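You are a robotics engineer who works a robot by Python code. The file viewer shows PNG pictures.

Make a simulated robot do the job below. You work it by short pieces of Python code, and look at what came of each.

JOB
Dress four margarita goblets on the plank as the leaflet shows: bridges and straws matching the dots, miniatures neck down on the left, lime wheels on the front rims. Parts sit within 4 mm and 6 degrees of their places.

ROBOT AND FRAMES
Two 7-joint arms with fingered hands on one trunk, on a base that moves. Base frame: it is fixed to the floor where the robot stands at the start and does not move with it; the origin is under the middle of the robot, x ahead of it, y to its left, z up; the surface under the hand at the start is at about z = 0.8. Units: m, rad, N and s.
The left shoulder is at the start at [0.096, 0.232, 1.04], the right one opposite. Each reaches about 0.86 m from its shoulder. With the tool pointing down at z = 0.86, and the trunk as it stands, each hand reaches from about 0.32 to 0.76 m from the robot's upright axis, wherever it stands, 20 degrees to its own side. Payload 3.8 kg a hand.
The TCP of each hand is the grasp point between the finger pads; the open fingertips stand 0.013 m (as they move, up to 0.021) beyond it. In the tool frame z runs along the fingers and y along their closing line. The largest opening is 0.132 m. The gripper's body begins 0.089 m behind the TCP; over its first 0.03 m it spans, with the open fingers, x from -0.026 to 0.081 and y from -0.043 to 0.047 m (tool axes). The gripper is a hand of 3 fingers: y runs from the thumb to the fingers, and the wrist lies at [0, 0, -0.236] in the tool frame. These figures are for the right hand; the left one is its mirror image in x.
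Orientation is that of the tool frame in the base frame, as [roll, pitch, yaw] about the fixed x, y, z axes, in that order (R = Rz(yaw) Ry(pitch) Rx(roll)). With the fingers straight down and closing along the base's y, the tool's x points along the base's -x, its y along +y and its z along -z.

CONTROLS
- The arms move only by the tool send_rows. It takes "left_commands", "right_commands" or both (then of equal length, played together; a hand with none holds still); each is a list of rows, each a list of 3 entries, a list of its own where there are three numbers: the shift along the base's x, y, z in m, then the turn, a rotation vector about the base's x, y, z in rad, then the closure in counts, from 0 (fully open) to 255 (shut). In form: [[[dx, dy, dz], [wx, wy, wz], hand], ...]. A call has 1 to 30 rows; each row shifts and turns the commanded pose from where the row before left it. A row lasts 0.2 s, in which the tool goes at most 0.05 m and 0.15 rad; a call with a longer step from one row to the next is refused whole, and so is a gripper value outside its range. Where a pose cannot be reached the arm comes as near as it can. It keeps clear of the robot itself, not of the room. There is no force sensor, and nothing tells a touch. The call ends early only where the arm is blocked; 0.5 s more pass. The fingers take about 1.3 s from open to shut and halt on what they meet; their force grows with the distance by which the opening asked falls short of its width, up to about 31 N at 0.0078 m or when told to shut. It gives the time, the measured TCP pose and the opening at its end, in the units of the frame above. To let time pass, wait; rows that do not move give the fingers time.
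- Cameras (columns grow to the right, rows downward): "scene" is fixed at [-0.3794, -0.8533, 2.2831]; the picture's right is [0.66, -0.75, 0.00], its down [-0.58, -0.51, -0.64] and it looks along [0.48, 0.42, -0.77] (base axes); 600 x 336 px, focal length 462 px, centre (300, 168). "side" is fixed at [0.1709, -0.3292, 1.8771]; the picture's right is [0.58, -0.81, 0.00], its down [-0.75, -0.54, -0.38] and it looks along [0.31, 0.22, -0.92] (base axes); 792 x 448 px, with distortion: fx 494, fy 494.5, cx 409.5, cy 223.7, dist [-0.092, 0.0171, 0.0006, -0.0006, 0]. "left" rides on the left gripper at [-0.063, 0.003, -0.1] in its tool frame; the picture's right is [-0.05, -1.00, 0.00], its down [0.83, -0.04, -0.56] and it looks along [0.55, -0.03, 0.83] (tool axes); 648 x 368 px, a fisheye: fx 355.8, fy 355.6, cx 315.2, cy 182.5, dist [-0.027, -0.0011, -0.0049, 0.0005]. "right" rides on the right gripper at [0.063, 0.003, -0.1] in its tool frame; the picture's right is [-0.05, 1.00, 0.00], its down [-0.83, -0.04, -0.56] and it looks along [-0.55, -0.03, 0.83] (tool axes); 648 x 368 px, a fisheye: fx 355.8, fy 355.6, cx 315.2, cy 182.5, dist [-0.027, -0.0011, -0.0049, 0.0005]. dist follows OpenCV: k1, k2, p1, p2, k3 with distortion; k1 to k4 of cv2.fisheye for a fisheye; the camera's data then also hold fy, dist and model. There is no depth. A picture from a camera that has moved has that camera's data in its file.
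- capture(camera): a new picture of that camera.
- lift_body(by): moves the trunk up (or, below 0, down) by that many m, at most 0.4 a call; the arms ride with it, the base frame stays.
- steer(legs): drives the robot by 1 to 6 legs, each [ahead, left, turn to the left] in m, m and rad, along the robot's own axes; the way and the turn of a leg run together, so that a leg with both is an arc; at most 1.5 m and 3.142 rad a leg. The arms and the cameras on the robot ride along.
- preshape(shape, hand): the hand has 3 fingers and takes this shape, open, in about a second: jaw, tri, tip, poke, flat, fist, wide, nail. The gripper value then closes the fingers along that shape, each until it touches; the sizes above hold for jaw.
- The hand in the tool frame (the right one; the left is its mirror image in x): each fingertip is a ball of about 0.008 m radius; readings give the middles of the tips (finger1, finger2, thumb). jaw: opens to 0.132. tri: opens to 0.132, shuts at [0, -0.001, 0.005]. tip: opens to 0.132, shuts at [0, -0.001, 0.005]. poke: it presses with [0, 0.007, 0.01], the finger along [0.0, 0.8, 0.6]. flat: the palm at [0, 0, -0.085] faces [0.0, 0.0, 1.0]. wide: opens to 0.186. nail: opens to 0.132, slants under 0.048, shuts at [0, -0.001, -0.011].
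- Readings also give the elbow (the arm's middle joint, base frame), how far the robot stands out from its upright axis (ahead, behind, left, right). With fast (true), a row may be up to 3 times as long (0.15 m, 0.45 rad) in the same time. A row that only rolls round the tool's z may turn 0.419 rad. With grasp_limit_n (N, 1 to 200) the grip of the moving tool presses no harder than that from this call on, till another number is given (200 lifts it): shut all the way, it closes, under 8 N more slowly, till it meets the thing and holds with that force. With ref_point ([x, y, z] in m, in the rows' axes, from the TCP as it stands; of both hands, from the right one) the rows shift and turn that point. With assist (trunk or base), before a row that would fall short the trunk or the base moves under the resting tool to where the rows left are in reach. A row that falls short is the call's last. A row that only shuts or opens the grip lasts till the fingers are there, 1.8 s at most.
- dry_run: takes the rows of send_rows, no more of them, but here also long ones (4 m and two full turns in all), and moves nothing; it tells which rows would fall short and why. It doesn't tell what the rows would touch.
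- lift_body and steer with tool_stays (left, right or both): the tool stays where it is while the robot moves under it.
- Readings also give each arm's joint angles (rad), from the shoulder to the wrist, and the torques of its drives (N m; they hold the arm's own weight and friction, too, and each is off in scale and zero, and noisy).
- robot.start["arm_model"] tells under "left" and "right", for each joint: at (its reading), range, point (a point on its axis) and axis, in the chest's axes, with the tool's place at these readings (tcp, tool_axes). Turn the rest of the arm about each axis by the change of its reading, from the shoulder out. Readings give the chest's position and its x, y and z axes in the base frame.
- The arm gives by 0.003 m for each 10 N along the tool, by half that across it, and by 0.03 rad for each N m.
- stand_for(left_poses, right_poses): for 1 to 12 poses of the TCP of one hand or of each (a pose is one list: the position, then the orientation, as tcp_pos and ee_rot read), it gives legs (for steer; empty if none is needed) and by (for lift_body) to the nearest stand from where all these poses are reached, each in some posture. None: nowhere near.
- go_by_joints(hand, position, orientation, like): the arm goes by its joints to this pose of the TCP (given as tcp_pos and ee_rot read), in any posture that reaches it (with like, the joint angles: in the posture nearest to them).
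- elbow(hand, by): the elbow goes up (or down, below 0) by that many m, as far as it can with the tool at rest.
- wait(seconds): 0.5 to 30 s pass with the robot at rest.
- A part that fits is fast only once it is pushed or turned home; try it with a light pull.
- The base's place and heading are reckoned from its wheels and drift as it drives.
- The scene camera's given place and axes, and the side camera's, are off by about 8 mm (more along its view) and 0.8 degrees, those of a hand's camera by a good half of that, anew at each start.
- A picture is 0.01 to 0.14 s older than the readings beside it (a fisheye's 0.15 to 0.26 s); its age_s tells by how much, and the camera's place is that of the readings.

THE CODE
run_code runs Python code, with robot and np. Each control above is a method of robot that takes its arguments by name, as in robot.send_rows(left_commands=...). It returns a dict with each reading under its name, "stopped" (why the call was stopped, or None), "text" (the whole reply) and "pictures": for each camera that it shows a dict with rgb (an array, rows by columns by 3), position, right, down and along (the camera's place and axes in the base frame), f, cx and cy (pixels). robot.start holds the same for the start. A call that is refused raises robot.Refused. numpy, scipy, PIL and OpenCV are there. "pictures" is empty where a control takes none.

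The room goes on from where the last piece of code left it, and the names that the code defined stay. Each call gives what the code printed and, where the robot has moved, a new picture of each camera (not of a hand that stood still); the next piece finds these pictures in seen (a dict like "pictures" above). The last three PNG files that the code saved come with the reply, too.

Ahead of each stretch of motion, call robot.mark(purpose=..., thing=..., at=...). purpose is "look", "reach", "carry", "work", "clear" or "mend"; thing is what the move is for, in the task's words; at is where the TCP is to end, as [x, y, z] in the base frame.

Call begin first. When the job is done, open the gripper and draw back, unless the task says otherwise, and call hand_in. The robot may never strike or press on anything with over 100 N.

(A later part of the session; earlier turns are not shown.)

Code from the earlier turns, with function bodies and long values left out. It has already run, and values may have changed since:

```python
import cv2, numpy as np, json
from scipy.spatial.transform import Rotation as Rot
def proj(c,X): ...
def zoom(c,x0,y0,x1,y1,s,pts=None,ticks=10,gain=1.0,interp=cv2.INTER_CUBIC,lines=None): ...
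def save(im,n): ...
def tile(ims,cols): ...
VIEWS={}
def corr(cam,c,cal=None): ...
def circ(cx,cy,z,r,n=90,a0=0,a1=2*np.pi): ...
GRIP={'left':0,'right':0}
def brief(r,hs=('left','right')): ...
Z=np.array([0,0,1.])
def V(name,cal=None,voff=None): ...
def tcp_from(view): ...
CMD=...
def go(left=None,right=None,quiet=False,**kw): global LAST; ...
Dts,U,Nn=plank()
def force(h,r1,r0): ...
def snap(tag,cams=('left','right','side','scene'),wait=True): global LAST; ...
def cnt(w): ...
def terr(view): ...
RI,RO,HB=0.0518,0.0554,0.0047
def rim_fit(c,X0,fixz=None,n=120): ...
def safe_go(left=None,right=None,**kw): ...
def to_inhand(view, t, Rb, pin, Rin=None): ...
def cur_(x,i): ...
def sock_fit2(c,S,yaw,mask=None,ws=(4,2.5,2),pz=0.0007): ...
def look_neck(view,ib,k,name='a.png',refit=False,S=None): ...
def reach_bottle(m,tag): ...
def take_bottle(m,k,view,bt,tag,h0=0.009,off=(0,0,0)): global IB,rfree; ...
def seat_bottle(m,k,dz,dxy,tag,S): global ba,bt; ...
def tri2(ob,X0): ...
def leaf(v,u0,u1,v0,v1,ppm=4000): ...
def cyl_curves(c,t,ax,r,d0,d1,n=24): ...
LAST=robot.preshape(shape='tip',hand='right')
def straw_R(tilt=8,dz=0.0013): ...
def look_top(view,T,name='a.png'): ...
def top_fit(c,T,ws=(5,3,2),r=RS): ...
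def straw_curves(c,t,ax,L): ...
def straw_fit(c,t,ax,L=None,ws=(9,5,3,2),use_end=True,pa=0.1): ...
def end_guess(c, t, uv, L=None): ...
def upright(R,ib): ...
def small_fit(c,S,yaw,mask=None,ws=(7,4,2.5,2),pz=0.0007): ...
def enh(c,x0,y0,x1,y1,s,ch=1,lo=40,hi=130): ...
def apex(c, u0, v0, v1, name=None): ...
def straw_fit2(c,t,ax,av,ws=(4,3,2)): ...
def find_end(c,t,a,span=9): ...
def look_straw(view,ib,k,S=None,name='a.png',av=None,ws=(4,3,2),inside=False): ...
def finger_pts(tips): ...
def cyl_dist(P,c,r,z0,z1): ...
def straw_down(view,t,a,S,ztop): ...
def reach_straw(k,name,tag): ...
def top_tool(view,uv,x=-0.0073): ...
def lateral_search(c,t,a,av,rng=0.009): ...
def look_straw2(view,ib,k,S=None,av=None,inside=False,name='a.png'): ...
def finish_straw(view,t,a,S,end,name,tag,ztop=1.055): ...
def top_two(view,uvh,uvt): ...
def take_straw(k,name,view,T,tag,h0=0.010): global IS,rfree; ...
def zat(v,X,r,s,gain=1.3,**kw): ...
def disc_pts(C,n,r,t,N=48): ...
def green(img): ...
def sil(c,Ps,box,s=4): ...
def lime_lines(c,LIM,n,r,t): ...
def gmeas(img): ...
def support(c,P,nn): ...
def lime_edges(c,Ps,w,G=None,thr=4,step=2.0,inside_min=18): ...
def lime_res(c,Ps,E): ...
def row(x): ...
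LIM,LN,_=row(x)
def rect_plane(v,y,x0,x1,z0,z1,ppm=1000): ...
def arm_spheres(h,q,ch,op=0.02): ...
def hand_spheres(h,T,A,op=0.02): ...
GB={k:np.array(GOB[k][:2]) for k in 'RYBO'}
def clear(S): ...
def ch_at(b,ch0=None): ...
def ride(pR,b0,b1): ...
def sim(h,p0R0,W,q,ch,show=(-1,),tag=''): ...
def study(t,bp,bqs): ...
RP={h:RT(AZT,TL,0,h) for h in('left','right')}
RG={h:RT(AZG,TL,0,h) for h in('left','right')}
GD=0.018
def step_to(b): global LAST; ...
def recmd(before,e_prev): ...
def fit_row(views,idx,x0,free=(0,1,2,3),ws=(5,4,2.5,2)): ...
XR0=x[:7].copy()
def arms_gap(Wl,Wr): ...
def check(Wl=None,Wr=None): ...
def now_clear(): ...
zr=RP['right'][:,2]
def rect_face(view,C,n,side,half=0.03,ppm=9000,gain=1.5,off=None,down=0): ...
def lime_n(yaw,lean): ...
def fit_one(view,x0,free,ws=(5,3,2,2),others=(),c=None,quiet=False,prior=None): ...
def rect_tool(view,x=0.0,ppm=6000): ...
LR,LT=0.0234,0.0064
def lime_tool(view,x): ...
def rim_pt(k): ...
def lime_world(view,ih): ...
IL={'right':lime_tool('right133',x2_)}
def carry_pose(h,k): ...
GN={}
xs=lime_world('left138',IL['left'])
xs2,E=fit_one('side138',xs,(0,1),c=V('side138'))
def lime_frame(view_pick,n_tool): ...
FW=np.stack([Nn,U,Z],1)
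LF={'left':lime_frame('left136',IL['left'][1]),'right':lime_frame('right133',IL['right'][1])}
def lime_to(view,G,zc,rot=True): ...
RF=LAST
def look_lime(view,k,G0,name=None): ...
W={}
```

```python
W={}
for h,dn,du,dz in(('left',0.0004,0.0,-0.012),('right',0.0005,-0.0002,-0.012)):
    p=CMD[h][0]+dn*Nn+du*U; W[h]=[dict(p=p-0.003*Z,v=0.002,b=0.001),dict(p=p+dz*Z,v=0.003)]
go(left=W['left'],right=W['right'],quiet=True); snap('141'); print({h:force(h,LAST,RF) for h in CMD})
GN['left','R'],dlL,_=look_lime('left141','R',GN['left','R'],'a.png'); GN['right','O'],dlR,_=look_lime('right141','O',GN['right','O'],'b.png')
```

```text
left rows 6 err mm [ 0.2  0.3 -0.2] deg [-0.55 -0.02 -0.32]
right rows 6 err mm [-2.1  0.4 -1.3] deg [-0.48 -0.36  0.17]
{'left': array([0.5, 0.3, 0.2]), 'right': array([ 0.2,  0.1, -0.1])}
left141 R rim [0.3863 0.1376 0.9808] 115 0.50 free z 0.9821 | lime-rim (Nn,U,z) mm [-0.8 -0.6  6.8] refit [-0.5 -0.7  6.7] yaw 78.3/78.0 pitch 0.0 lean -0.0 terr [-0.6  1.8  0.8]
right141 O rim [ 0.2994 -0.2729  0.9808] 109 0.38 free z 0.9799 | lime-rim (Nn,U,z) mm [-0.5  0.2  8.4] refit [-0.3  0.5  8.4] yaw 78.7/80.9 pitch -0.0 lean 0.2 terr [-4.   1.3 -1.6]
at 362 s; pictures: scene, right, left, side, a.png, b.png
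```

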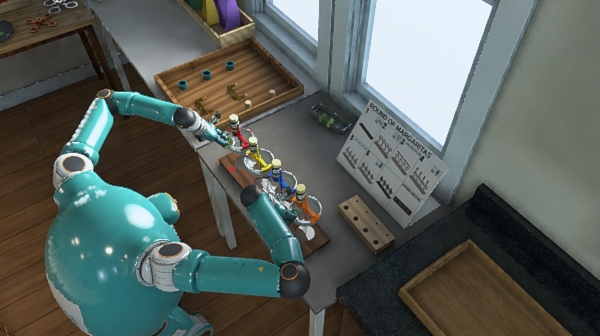

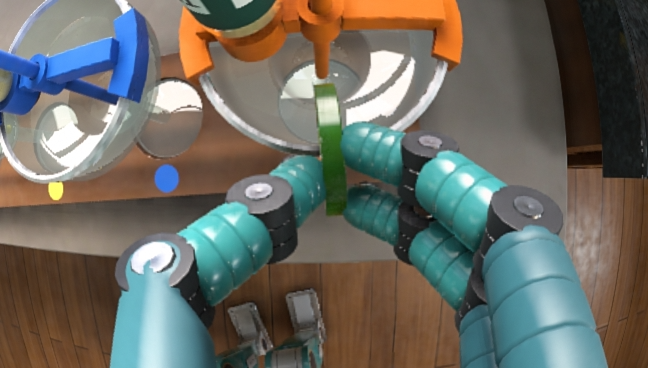

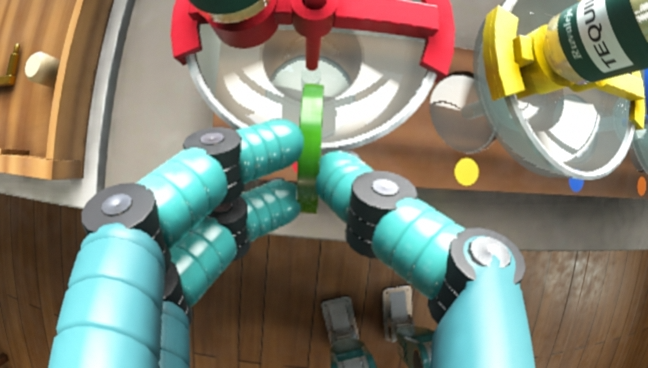

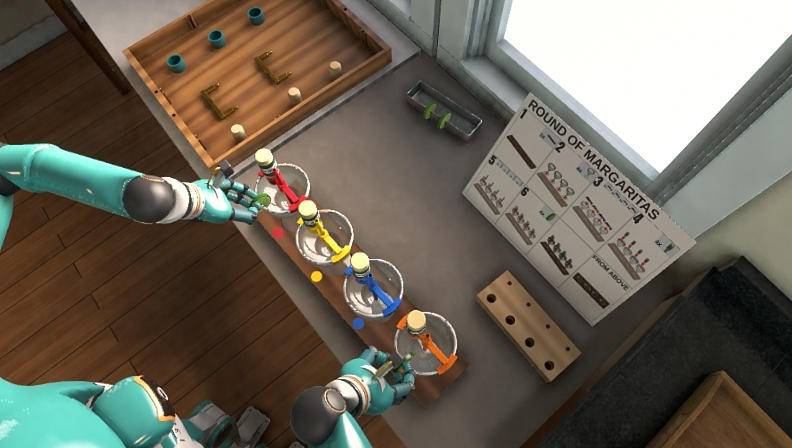

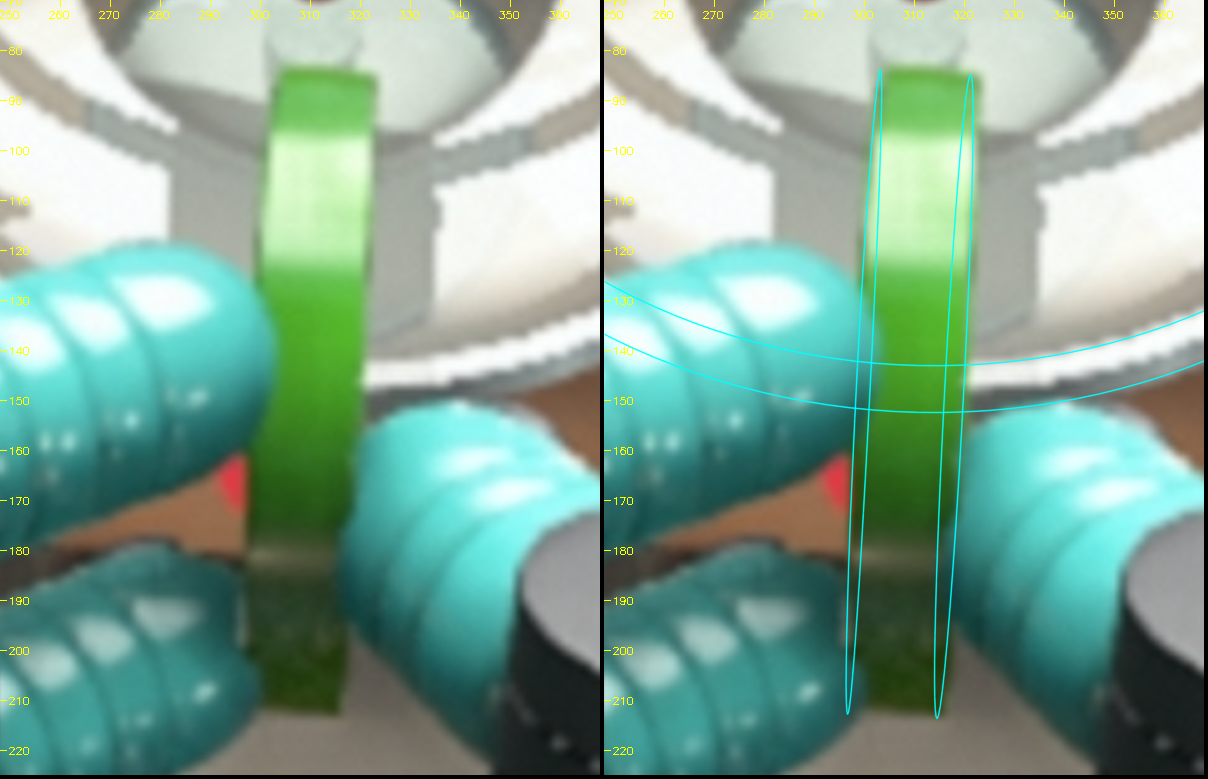

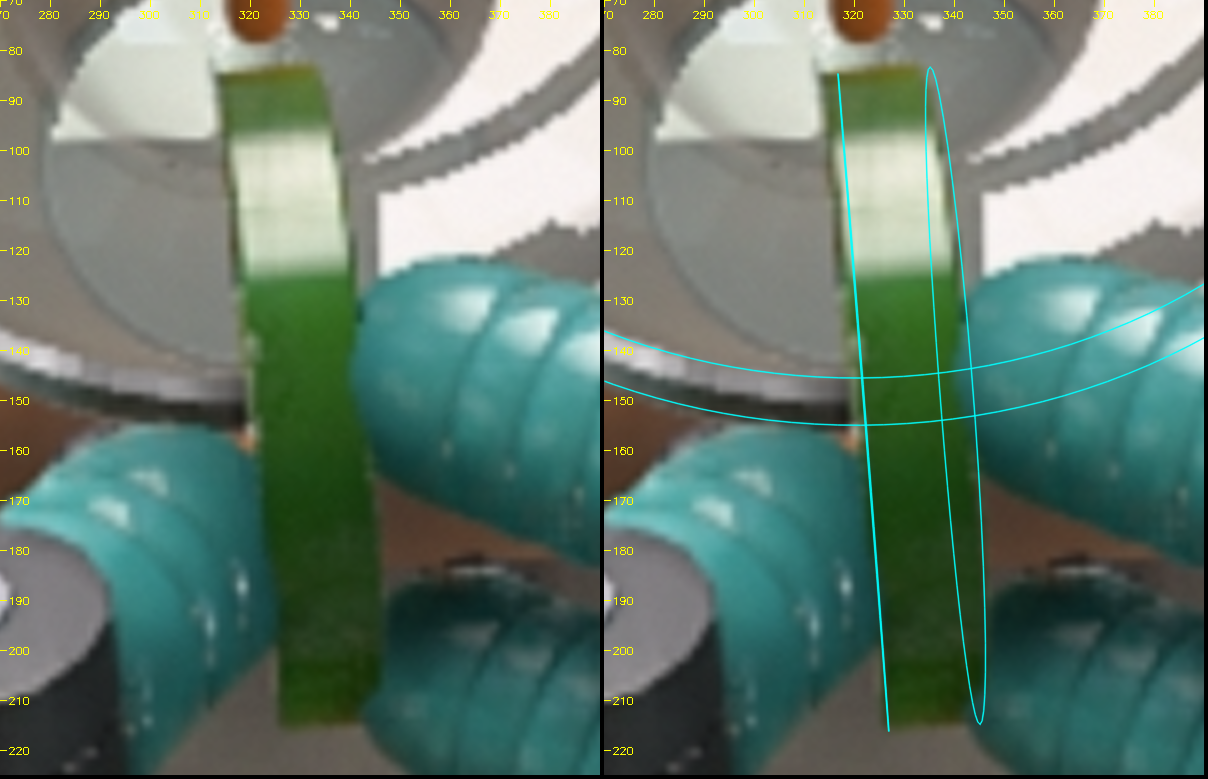

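```python
W={}
for h,dn,du,dz in(('left',0.0005,0.0005,-0.0085),('right',0.0003,-0.0002,-0.0105)):
    p=CMD[h][0]+dn*Nn+du*U; W[h]=[dict(p=p+0.6*dz*Z,v=0.003,b=0.001),dict(p=p+dz*Z,v=0.0015)]
go(left=W['left'],right=W['right'],quiet=True); snap('142'); print({h:force(h,LAST,RF) for h in CMD})
GN['left','R'],dlL,_=look_lime('left142','R',GN['left','R'],'a.png'); GN['right','O'],dlR,_=look_lime('right142','O',GN['right','O'],'b.png')
save(tile([zoom(V('side'+t_),240,140,330,230,6,ticks=20) for t_ in('139','142')]+[zoom(V('side'+t_),375,300,465,390,6,ticks=20) for t_ in('139','142')],2),'c.png')
```

```text
left rows 6 err mm [ 0.2  0.9 -0.8] deg [-0.53 -0.14 -0.35]
right rows 6 err mm [-4.1  1.2 -1.5] deg [-0.39 -0.38  0.23]
{'left': array([0.5, 0.1, 1.6]), 'right': array([ 0.6, -0. , -0.3])}
left142 R rim [0.3875 0.1381 0.9808] 112 0.47 free z 0.9812 | lime-rim (Nn,U,z) mm [-0.2 -0.  -1.9] refit [ 0.3 -0.2 -1.8] yaw 78.3/78.0 pitch -0.2 lean 0.1 terr [0.7 2.4 0.6]
right142 O rim [ 0.2994 -0.2729  0.9808] 110 0.39 free z 0.9801 | lime-rim (Nn,U,z) mm [-0.5 -0.1 -2.1] refit [-0.4  0.3 -2.6] yaw 78.7/80.8 pitch -0.1 lean 0.3 terr [-4.4  1.2 -1.6]
at 364 s; pictures: scene, right, left, side, a.png, b.png, c.png
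```

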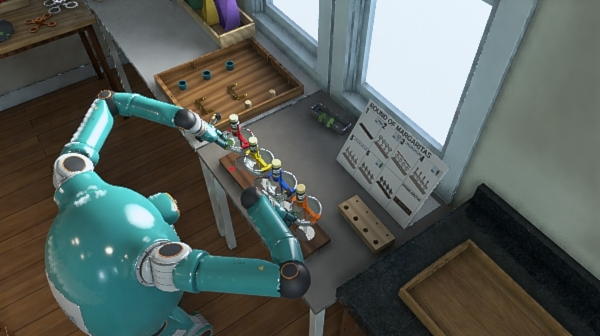

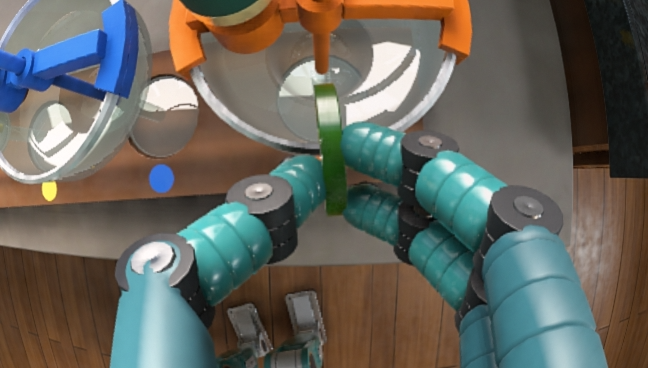

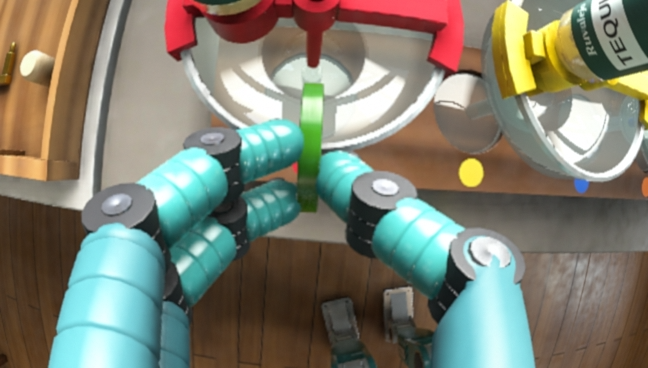

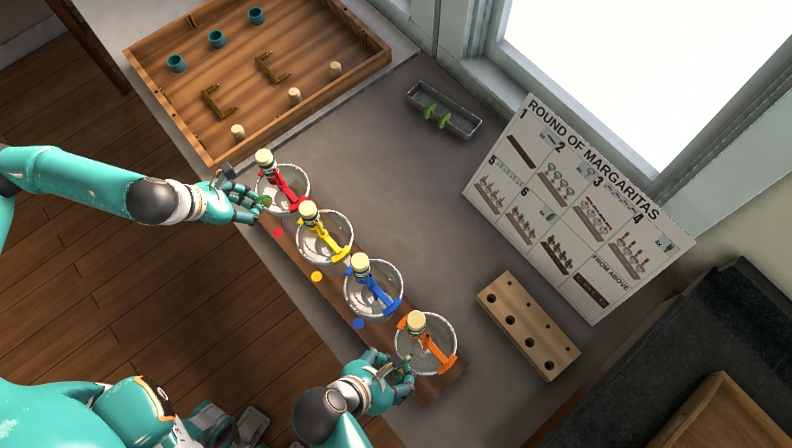

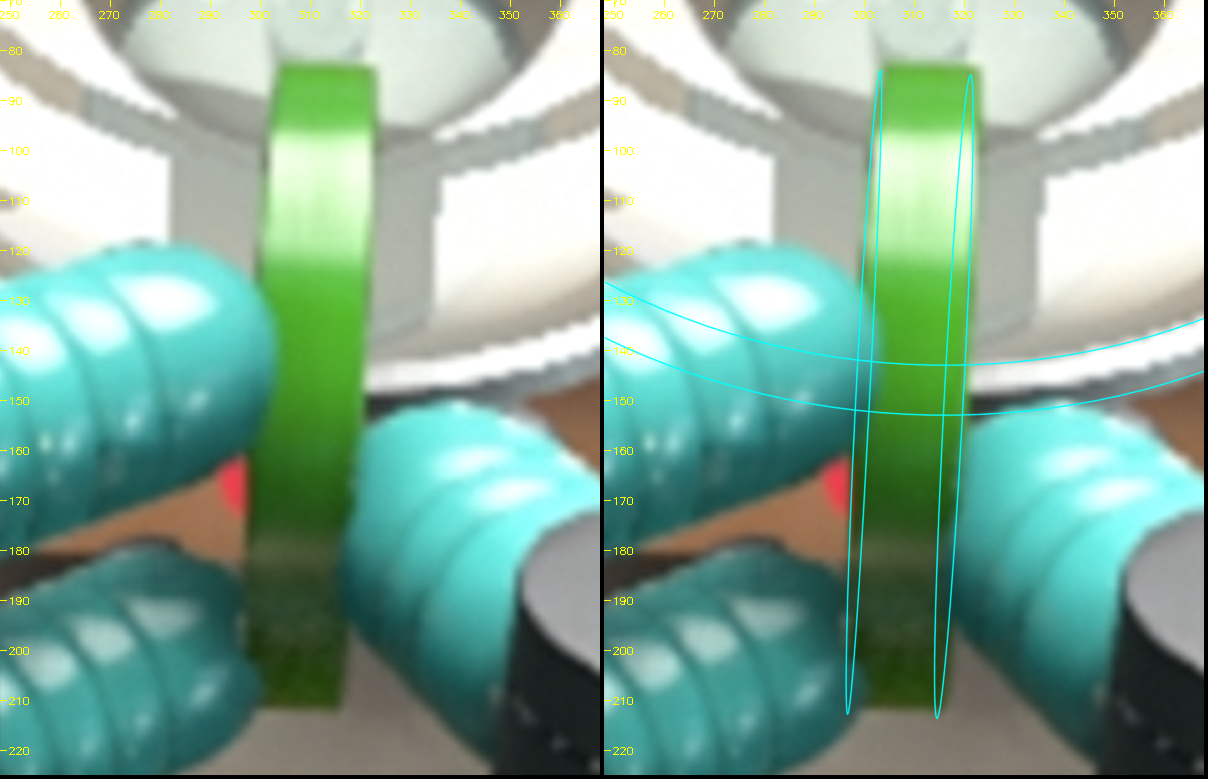

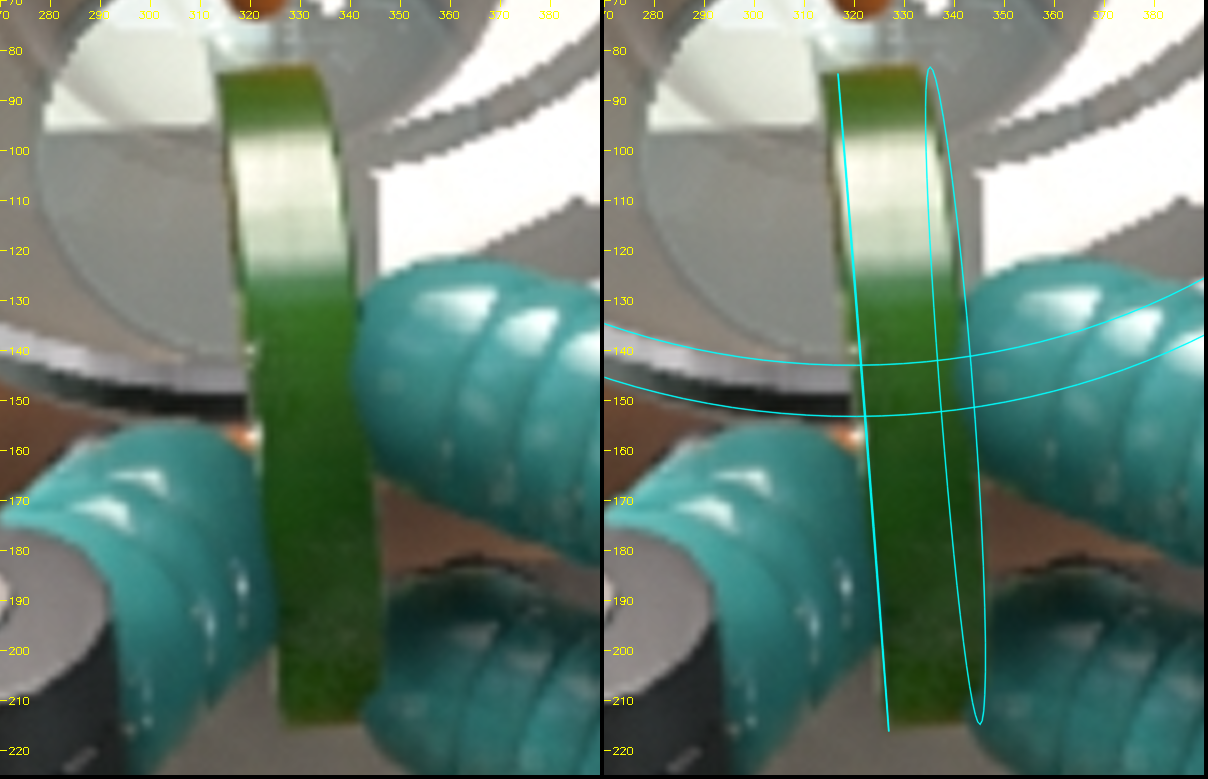

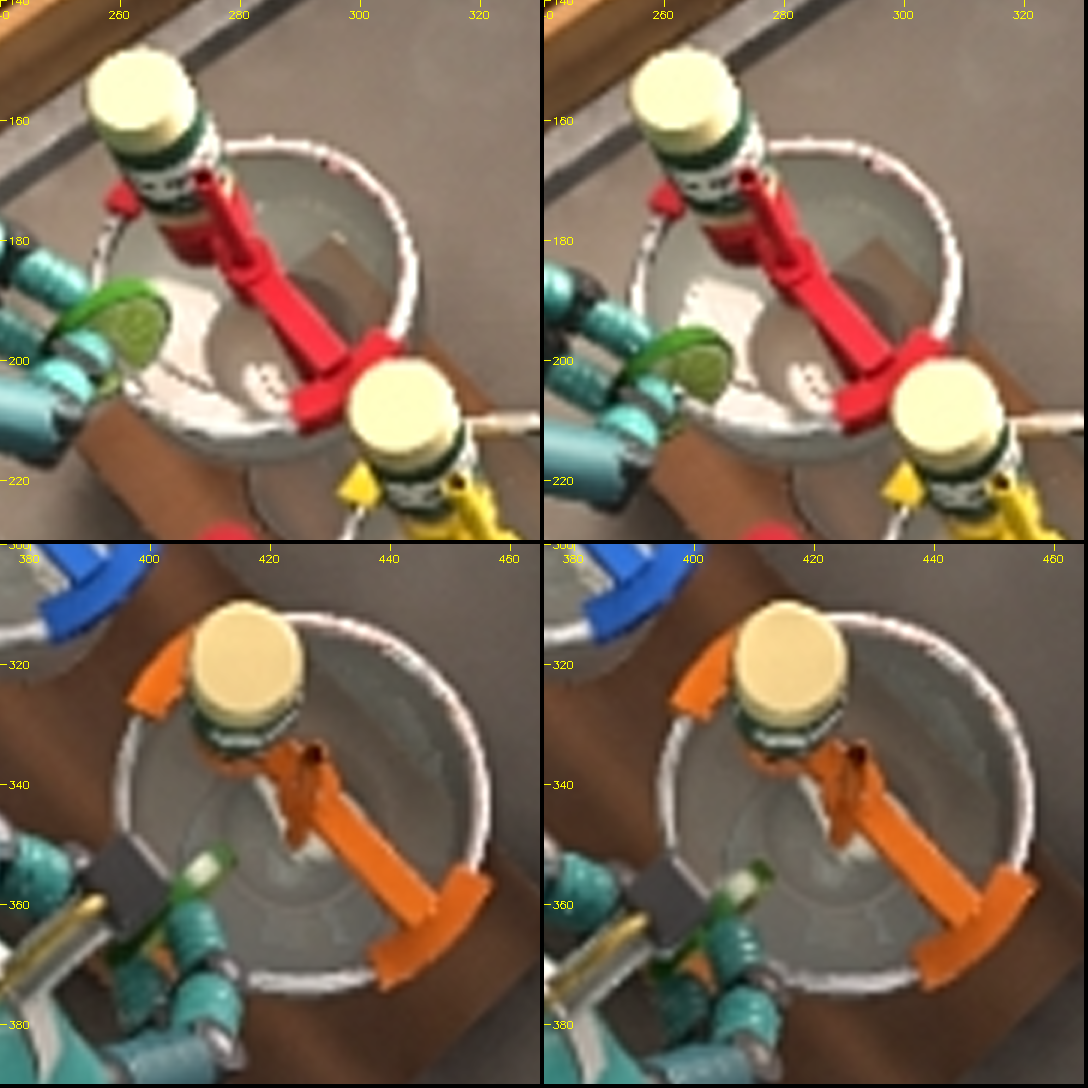

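```python
robot.mark(purpose='work',thing='lime wheels',at=list(CMD['right'][0]-0.0015*Z))
go(left=[dict(p=CMD['left'][0]-0.0005*Z,v=0.001)],right=[dict(p=CMD['right'][0]-0.0016*Z+0.0003*Nn,v=0.001)],quiet=True); snap('143'); print({h:force(h,LAST,RF) for h in CMD})
GN['left','R'],dlL,imL=look_lime('left143','R',GN['left','R']); GN['right','O'],dlR,imR=look_lime('right143','O',GN['right','O'])
save(tile([imL,imR],1),'a.png')
```

```text
left rows 3 err mm [-0.   1.1 -0.3] deg [-0.5   0.03 -0.34]
right rows 3 err mm [-2.2  1.  -1.1] deg [-0.32 -0.28  0.32]
{'left': array([0.3, 0.4, 1.6]), 'right': array([0.4, 0. , 1.2])}
left143 R rim [0.3875 0.138  0.9808] 109 0.48 free z 0.9813 | lime-rim (Nn,U,z) mm [-0.3  0.1 -1.7] refit [ 0.2  0.  -1.8] yaw 78.3/78.5 pitch -0.2 lean 0.1 terr [0.6 2.5 1.3]
right143 O rim [ 0.2997 -0.2737  0.9808] 105 0.38 free z 0.9810 | lime-rim (Nn,U,z) mm [ 0.9  0.3 -2.3] refit [ 1.1  0.6 -2.7] yaw 78.6/79.6 pitch -0.1 lean 0.2 terr [-2.9  0.7 -0.2]
at 365 s; pictures: scene, side, a.png
```

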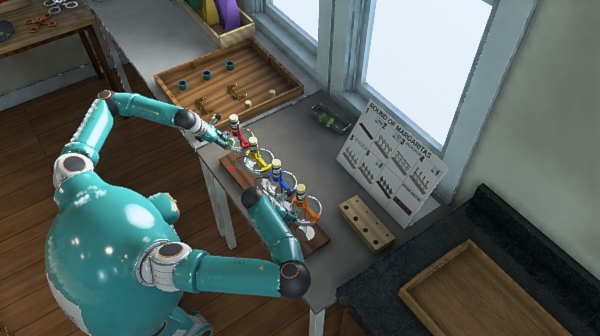

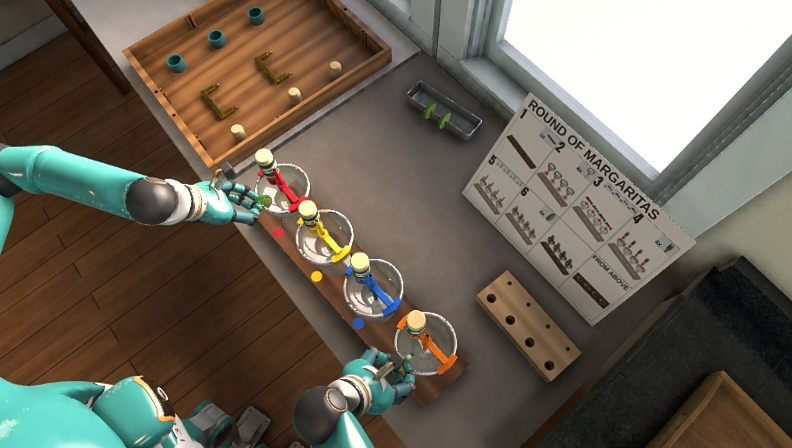

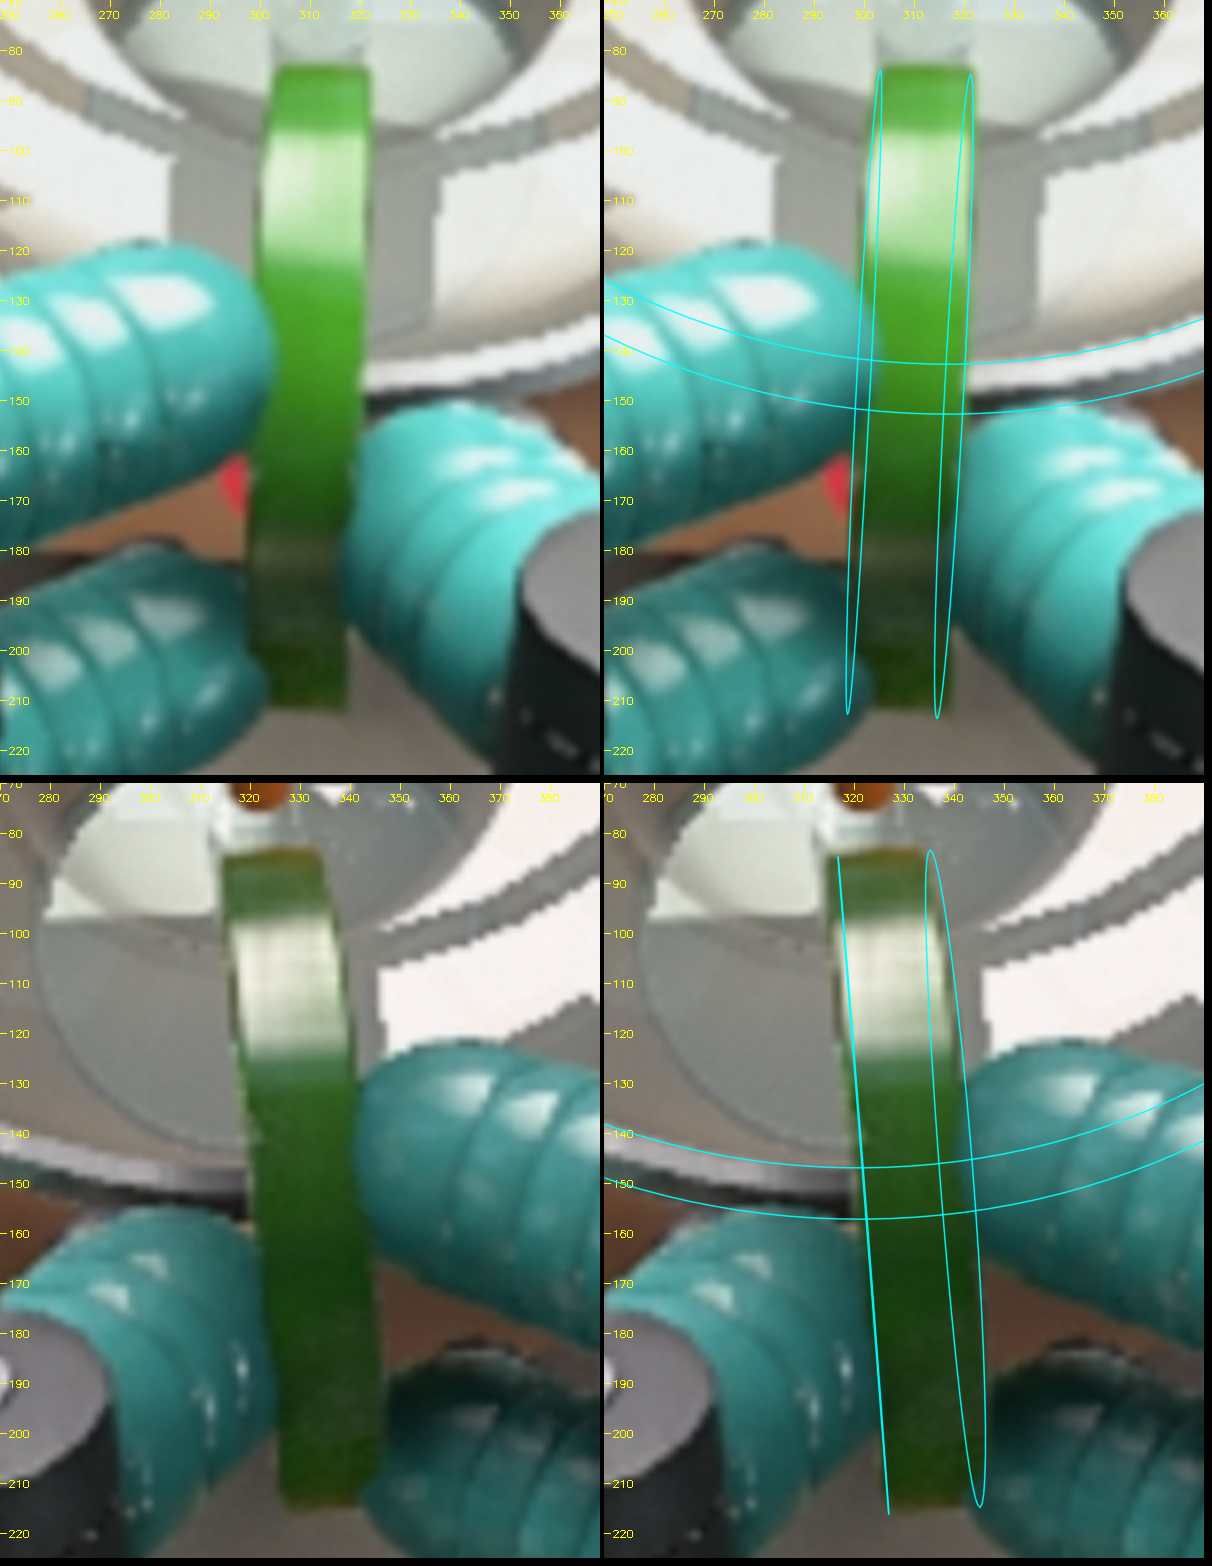

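```python
robot.mark(purpose='clear',thing='lime wheels',at=list(CMD['right'][0]-0.06*RG['right'][:,2]))
g=cnt(0.018)
LAST=robot.send_rows(left_commands=[[[0,0,0],[0,0,0],g]],right_commands=[[[0,0,0],[0,0,0],g]]); GRIP['left']=GRIP['right']=g
snap('144'); brief(LAST,['left','right'])
GN['left','R'],dlL,imL=look_lime('left144','R',GN['left','R']); GN['right','O'],dlR,imR=look_lime('right144','O',GN['right','O'])
save(tile([imL,imR],1),'a.png')
```

```text
t 366.7 stopped None chest [-0.2162, 0.0173, 1.1782] base [-0.2055, 0.0158, 0.003]
left [0.3238, 0.1495, 0.9914] [-3.139, 0.564, 2.945] open 0.0167 tips [[-0.013, 0.0173, 0.0041], [0.0124, 0.0164, 0.0053], [0.0005, -0.0179, 0.0046]] 
   q [1.415, 1.03, -1.105, 2.005, -2.084, 1.349, -0.454] tq [13.42, 5.13, 5.84, 1.15, -0.39, -0.18, -0.07] elb [0.0792, 0.45, 1.181]
right [0.2396, -0.26, 0.9908] [3.138, -0.56, -0.23] open 0.0166 tips [[0.0127, 0.016, 0.006], [-0.0122, 0.0171, 0.0051], [-0.0004, -0.0174, 0.0046]] 
   q [1.372, 1.456, -1.175, 2.36, -2.079, 1.405, -0.03] tq [10.44, 5.35, 5.6, -0.2, -0.52, 0.02, 0.01] elb [-0.0105, -0.495, 1.2282]
left144 R rim [0.3876 0.1381 0.9808] 102 0.48 free z 0.9815 | lime-rim (Nn,U,z) mm [-0.4  0.1 -1.8] refit [ 0.1 -0.5 -1.8] yaw 78.3/76.8 pitch -0.1 lean 0.1 terr [0.7 2.5 1.2]
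right144 O rim [ 0.2998 -0.2737  0.9808] 101 0.40 free z 0.9815 | lime-rim (Nn,U,z) mm [ 1.   0.3 -2.6] refit [ 1.1  0.5 -2.6] yaw 78.6/79.5 pitch -0.1 lean 0.2 terr [-2.7  0.6 -0.5]
at 367 s; pictures: scene, right, left, side, a.png
```

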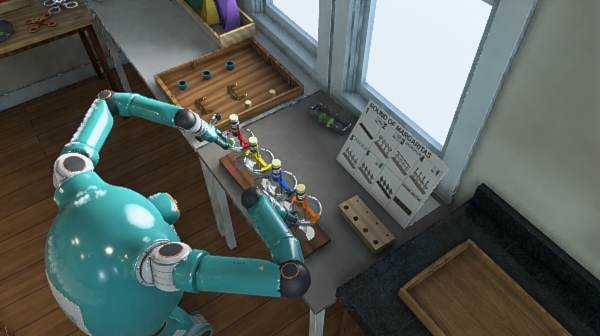

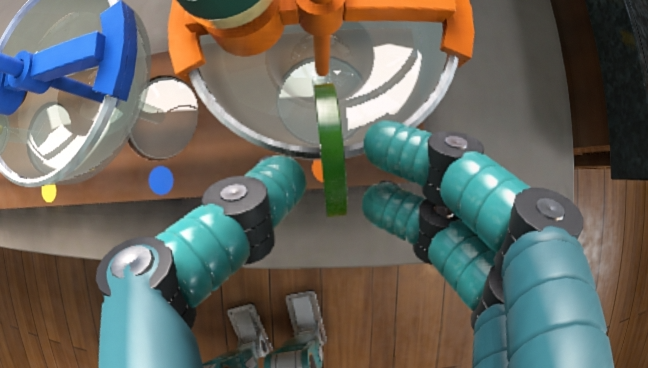

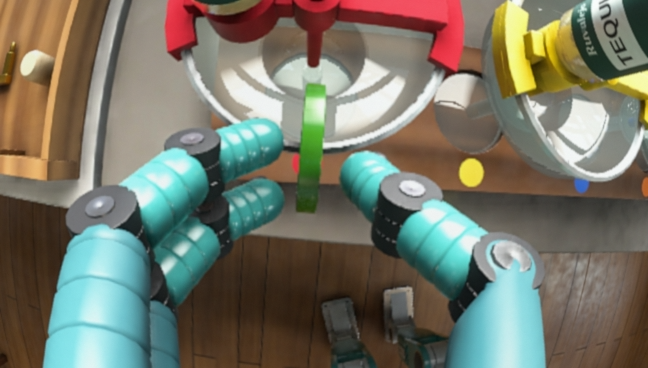

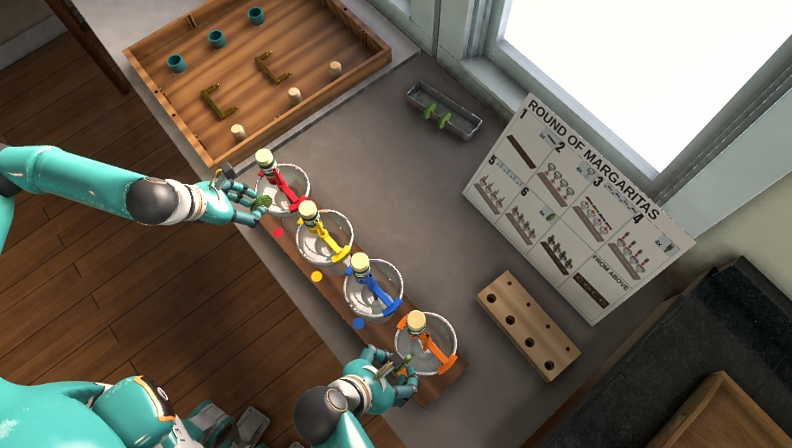

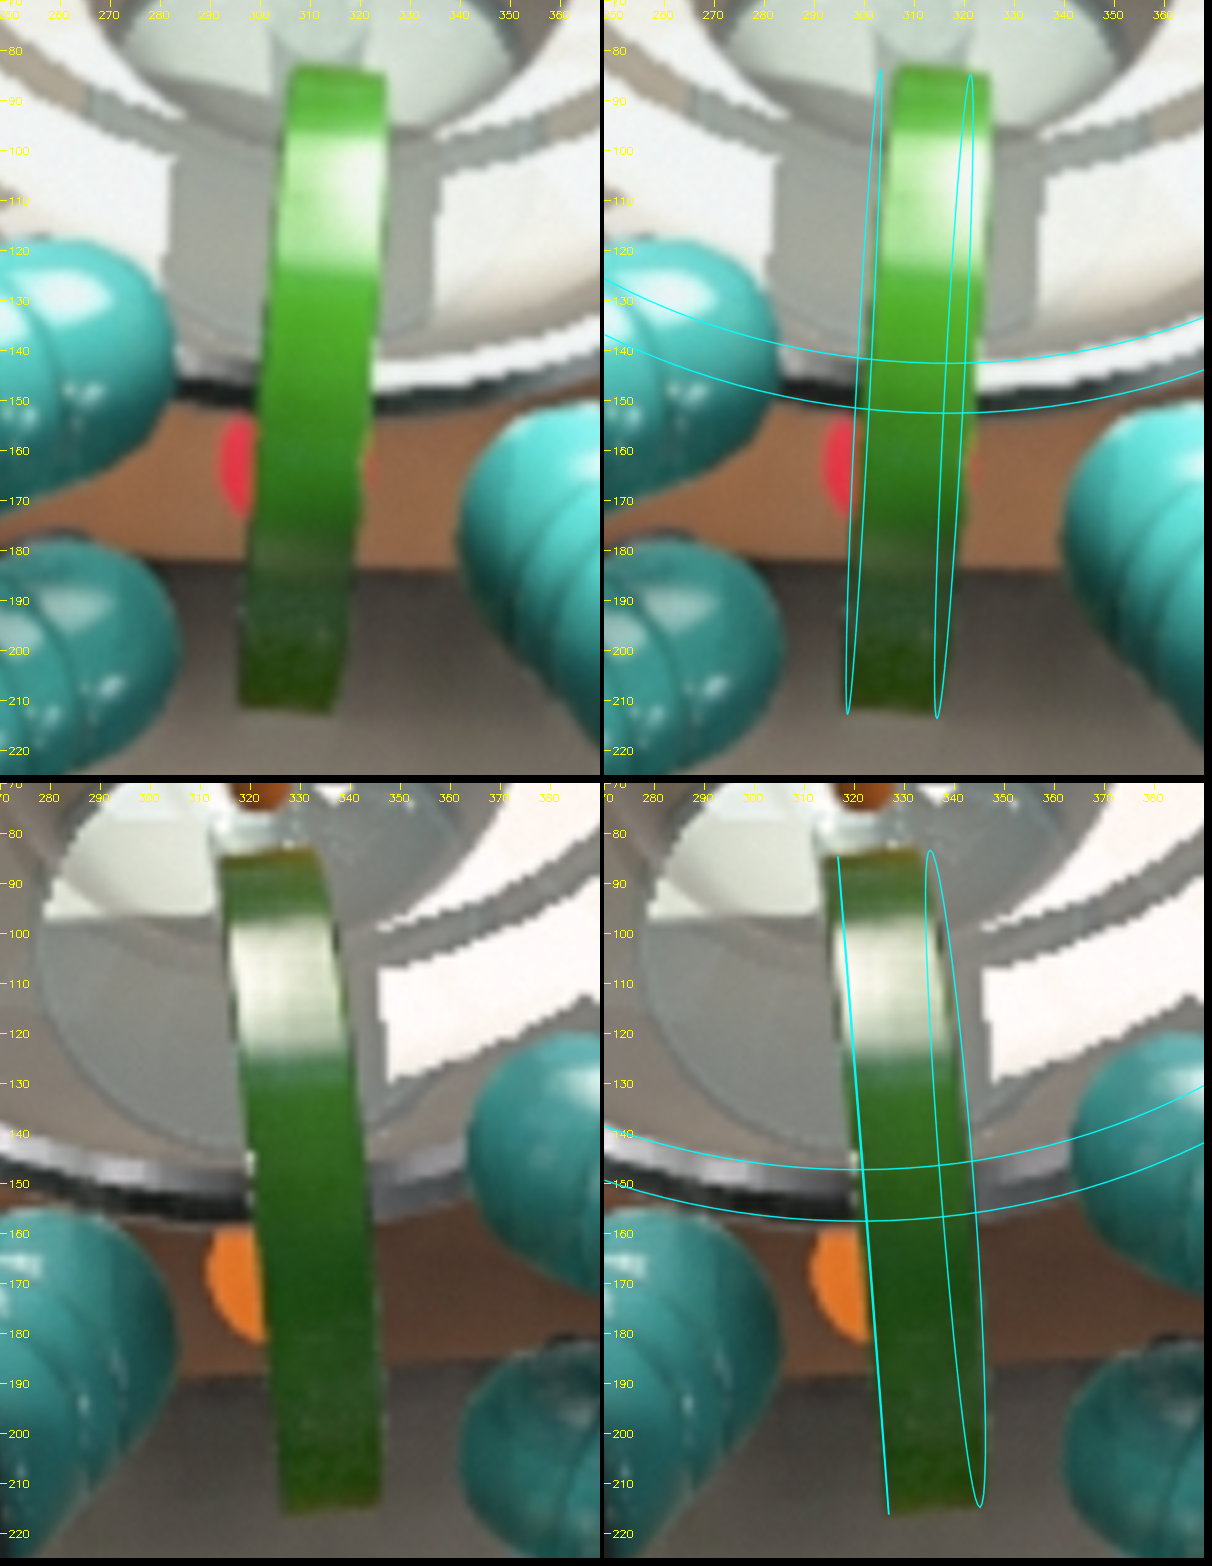

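```python
dB=np.array([0.108,0.016,0])-np.r_[LAST['robot x, y, heading'][:2],0]
W={}
for h,tgt in(('left',[0.66,0.205,1.135]),('right',[0.66,-0.03,1.135])):
    p,R=CMD[h]; z_=R[:,2]
    W[h]=[dict(p=p-0.028*z_,v=0.012,b=0.006),dict(p=p-0.03*z_+0.095*Z,v=0.04,b=0.04),dict(p=np.array(tgt)-dB,R=RP[h],v=0.047)]
check(W['left'],W['right'])
safe_go(left=W['left'],right=W['right']); snap('145'); now_clear(); Eprev={h:terr(h+'145') for h in CMD}
qq={h:np.array(LAST[h+'_joint angles']) for h in CMD}; b0=np.array(LAST['robot x, y, heading'])
for h in CMD: print(h,{k:round(min(float(clear(arm_spheres(h,qq[h],ch_at(b0+np.r_[dB[:2],0]*f)))[k]) for f in np.linspace(0,1,16)),3) for k in('bot','leaf')})
```

```text
left 7 err 0.0000 q [ 1.64  1.13 -0.98  1.84 -1.81  1.54 -0.57] elb [0.07 0.46 1.25] q2max 1.13 q4 1.84..2.06 q6max 1.54 {'bot': (0.036, 0), 'straw': (0.048, 0), 'gob': (0.011, 0), 'leaf': (0.466, 0)}
 right 11 err 0.0000 q [ 1.85  0.76 -1.15  1.67 -1.87  1.64 -0.23] elb [ 0.13 -0.3   1.28] q2max 1.52 q4 1.67..2.39 q6max 1.67 {'bot': (0.043, 0), 'straw': (0.048, 0), 'gob': (0.01, 0), 'leaf': (0.414, 0)}
gap between arms (np.float64(0.106), 10)
every row is in reach
left fingertips at the last pose, as now bent (base frame): [[0.361, 0.223, 1.138], [0.341, 0.224, 1.125], [0.349, 0.189, 1.132]]
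right fingertips at the last pose, as now bent (base frame): [[0.356, -0.047, 1.134], [0.335, -0.046, 1.122], [0.347, -0.011, 1.129]]
left rows 11 err mm [2.3 1.1 0. ] deg [-0.37 -0.01 -0.28]
right rows 11 err mm [-2.   2.2 -0.7] deg [ 0.02 -0.09 -0.11]
t 369.4 stopped None chest [-0.2163, 0.0172, 1.1783] base [-0.2055, 0.0158, 0.003]
left [0.3488, 0.2059, 1.135] [-3.134, 0.559, 3.081] open 0.0167 tips [[-0.013, 0.0173, 0.0041], [0.0124, 0.0164, 0.0053], [0.0005, -0.0179, 0.0046]] 
   q [1.642, 1.136, -0.983, 1.831, -1.801, 1.529, -0.581] tq [14.15, 3.59, 5.7, -0.21, -0.37, -0.15, -0.08] elb [0.0683, 0.4554, 1.2539]
right [0.3445, -0.028, 1.1343] [-3.141, -0.56, -0.062] open 0.0166 tips [[0.0127, 0.016, 0.006], [-0.0122, 0.0171, 0.0051], [-0.0004, -0.0174, 0.0046]] 
   q [1.85, 0.75, -1.145, 1.672, -1.874, 1.641, -0.216] tq [15.77, 4.93, 6.37, -0.68, -0.6, -0.17, 0.05] elb [0.1289, -0.2994, 1.2769]
left {'bot': 0.065, 'straw': 0.092, 'gob': 0.143, 'leaf': 0.538} elb [0.0683, 0.4554, 1.2539]
right {'bot': 0.058, 'straw': 0.07, 'gob': 0.134, 'leaf': 0.432} elb [0.1298, -0.3012, 1.2715]
left {'bot': 0.056, 'leaf': 0.366}
right {'bot': 0.057, 'leaf': 0.186}
at 370 s; pictures: scene, right, left, side
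```

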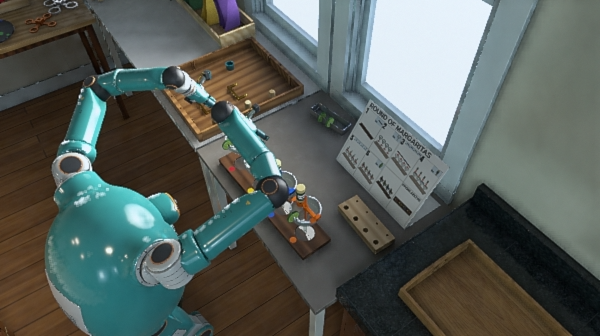

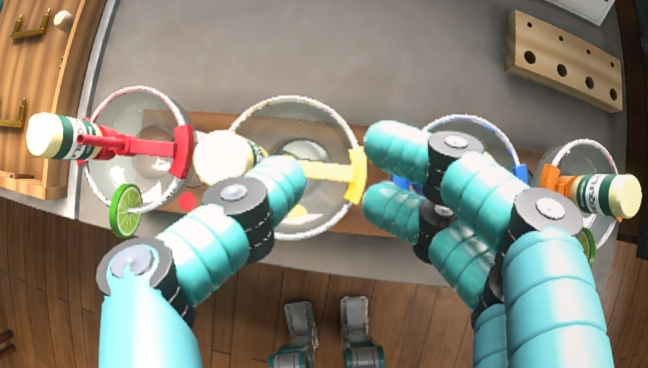

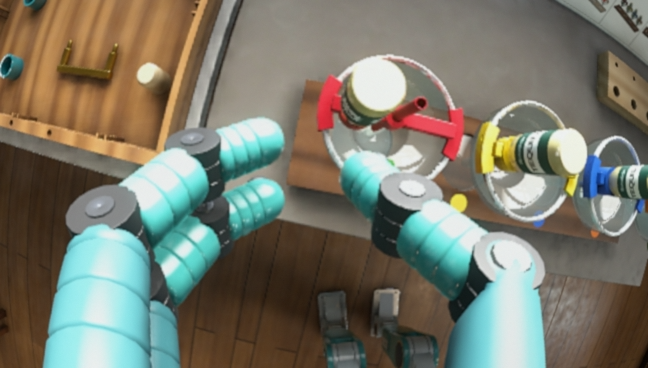

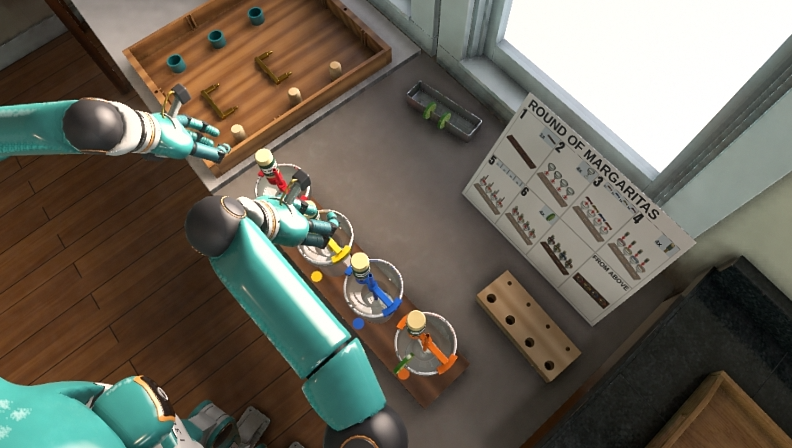

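```python
robot.mark(purpose='reach',thing='lime wheel',at=list(LIM[1]-GD*zr))
r=step_to([0.102,0.016,0]); snap('146'); recmd('146',Eprev); now_clear()
XR0[2]=0.838; XR0[4]=0.0455; XR0[5]=LR; XR0[6]=LT
Xl=fit_row(['left146'],(1,2),XR0,free=(0,1),ws=(7,5,3,2)); Xr=fit_row(['right146'],(1,2),XR0,free=(0,1),ws=(7,5,3,2))
save(tile([zat(v,X[:3],60,6,ticks=20,gain=1.6,lines=lime_lines(corr(*VIEWS[v]),row(X)[0][1:3],row(X)[1],LR,LT)) for v,X in(('left146',Xl),('right146',Xr))],2),'a.png')
```

```text
stopped None base [0.0955 0.0172 0.014 ] chest [0.0838, 0.0178, 1.1776]
left [0.646  0.2139 1.1375] err mm [0.6 1.6 2.5] [-0.28 -0.13 -0.33]
right [ 0.644  -0.0204  1.1342] err mm [-4.   2.3 -0.8] [-0.24 -0.25 -0.1 ]
left {'bot': 0.198, 'straw': 0.228, 'gob': 0.245, 'leaf': 0.376} elb [0.3657, 0.463, 1.2495]
right {'bot': 0.115, 'straw': 0.133, 'gob': 0.19, 'leaf': 0.198} elb [0.433, -0.2955, 1.2737]
['left146'] [0.7985 0.028  0.838  1.5111 0.0455 0.0234 0.0064] yaw 86.58 [96] 0.32
['right146'] [0.7946 0.0288 0.838  1.5111 0.0455 0.0234 0.0064] yaw 86.58 [114] 0.15
at 373 s; pictures: scene, right, left, side, a.png
```

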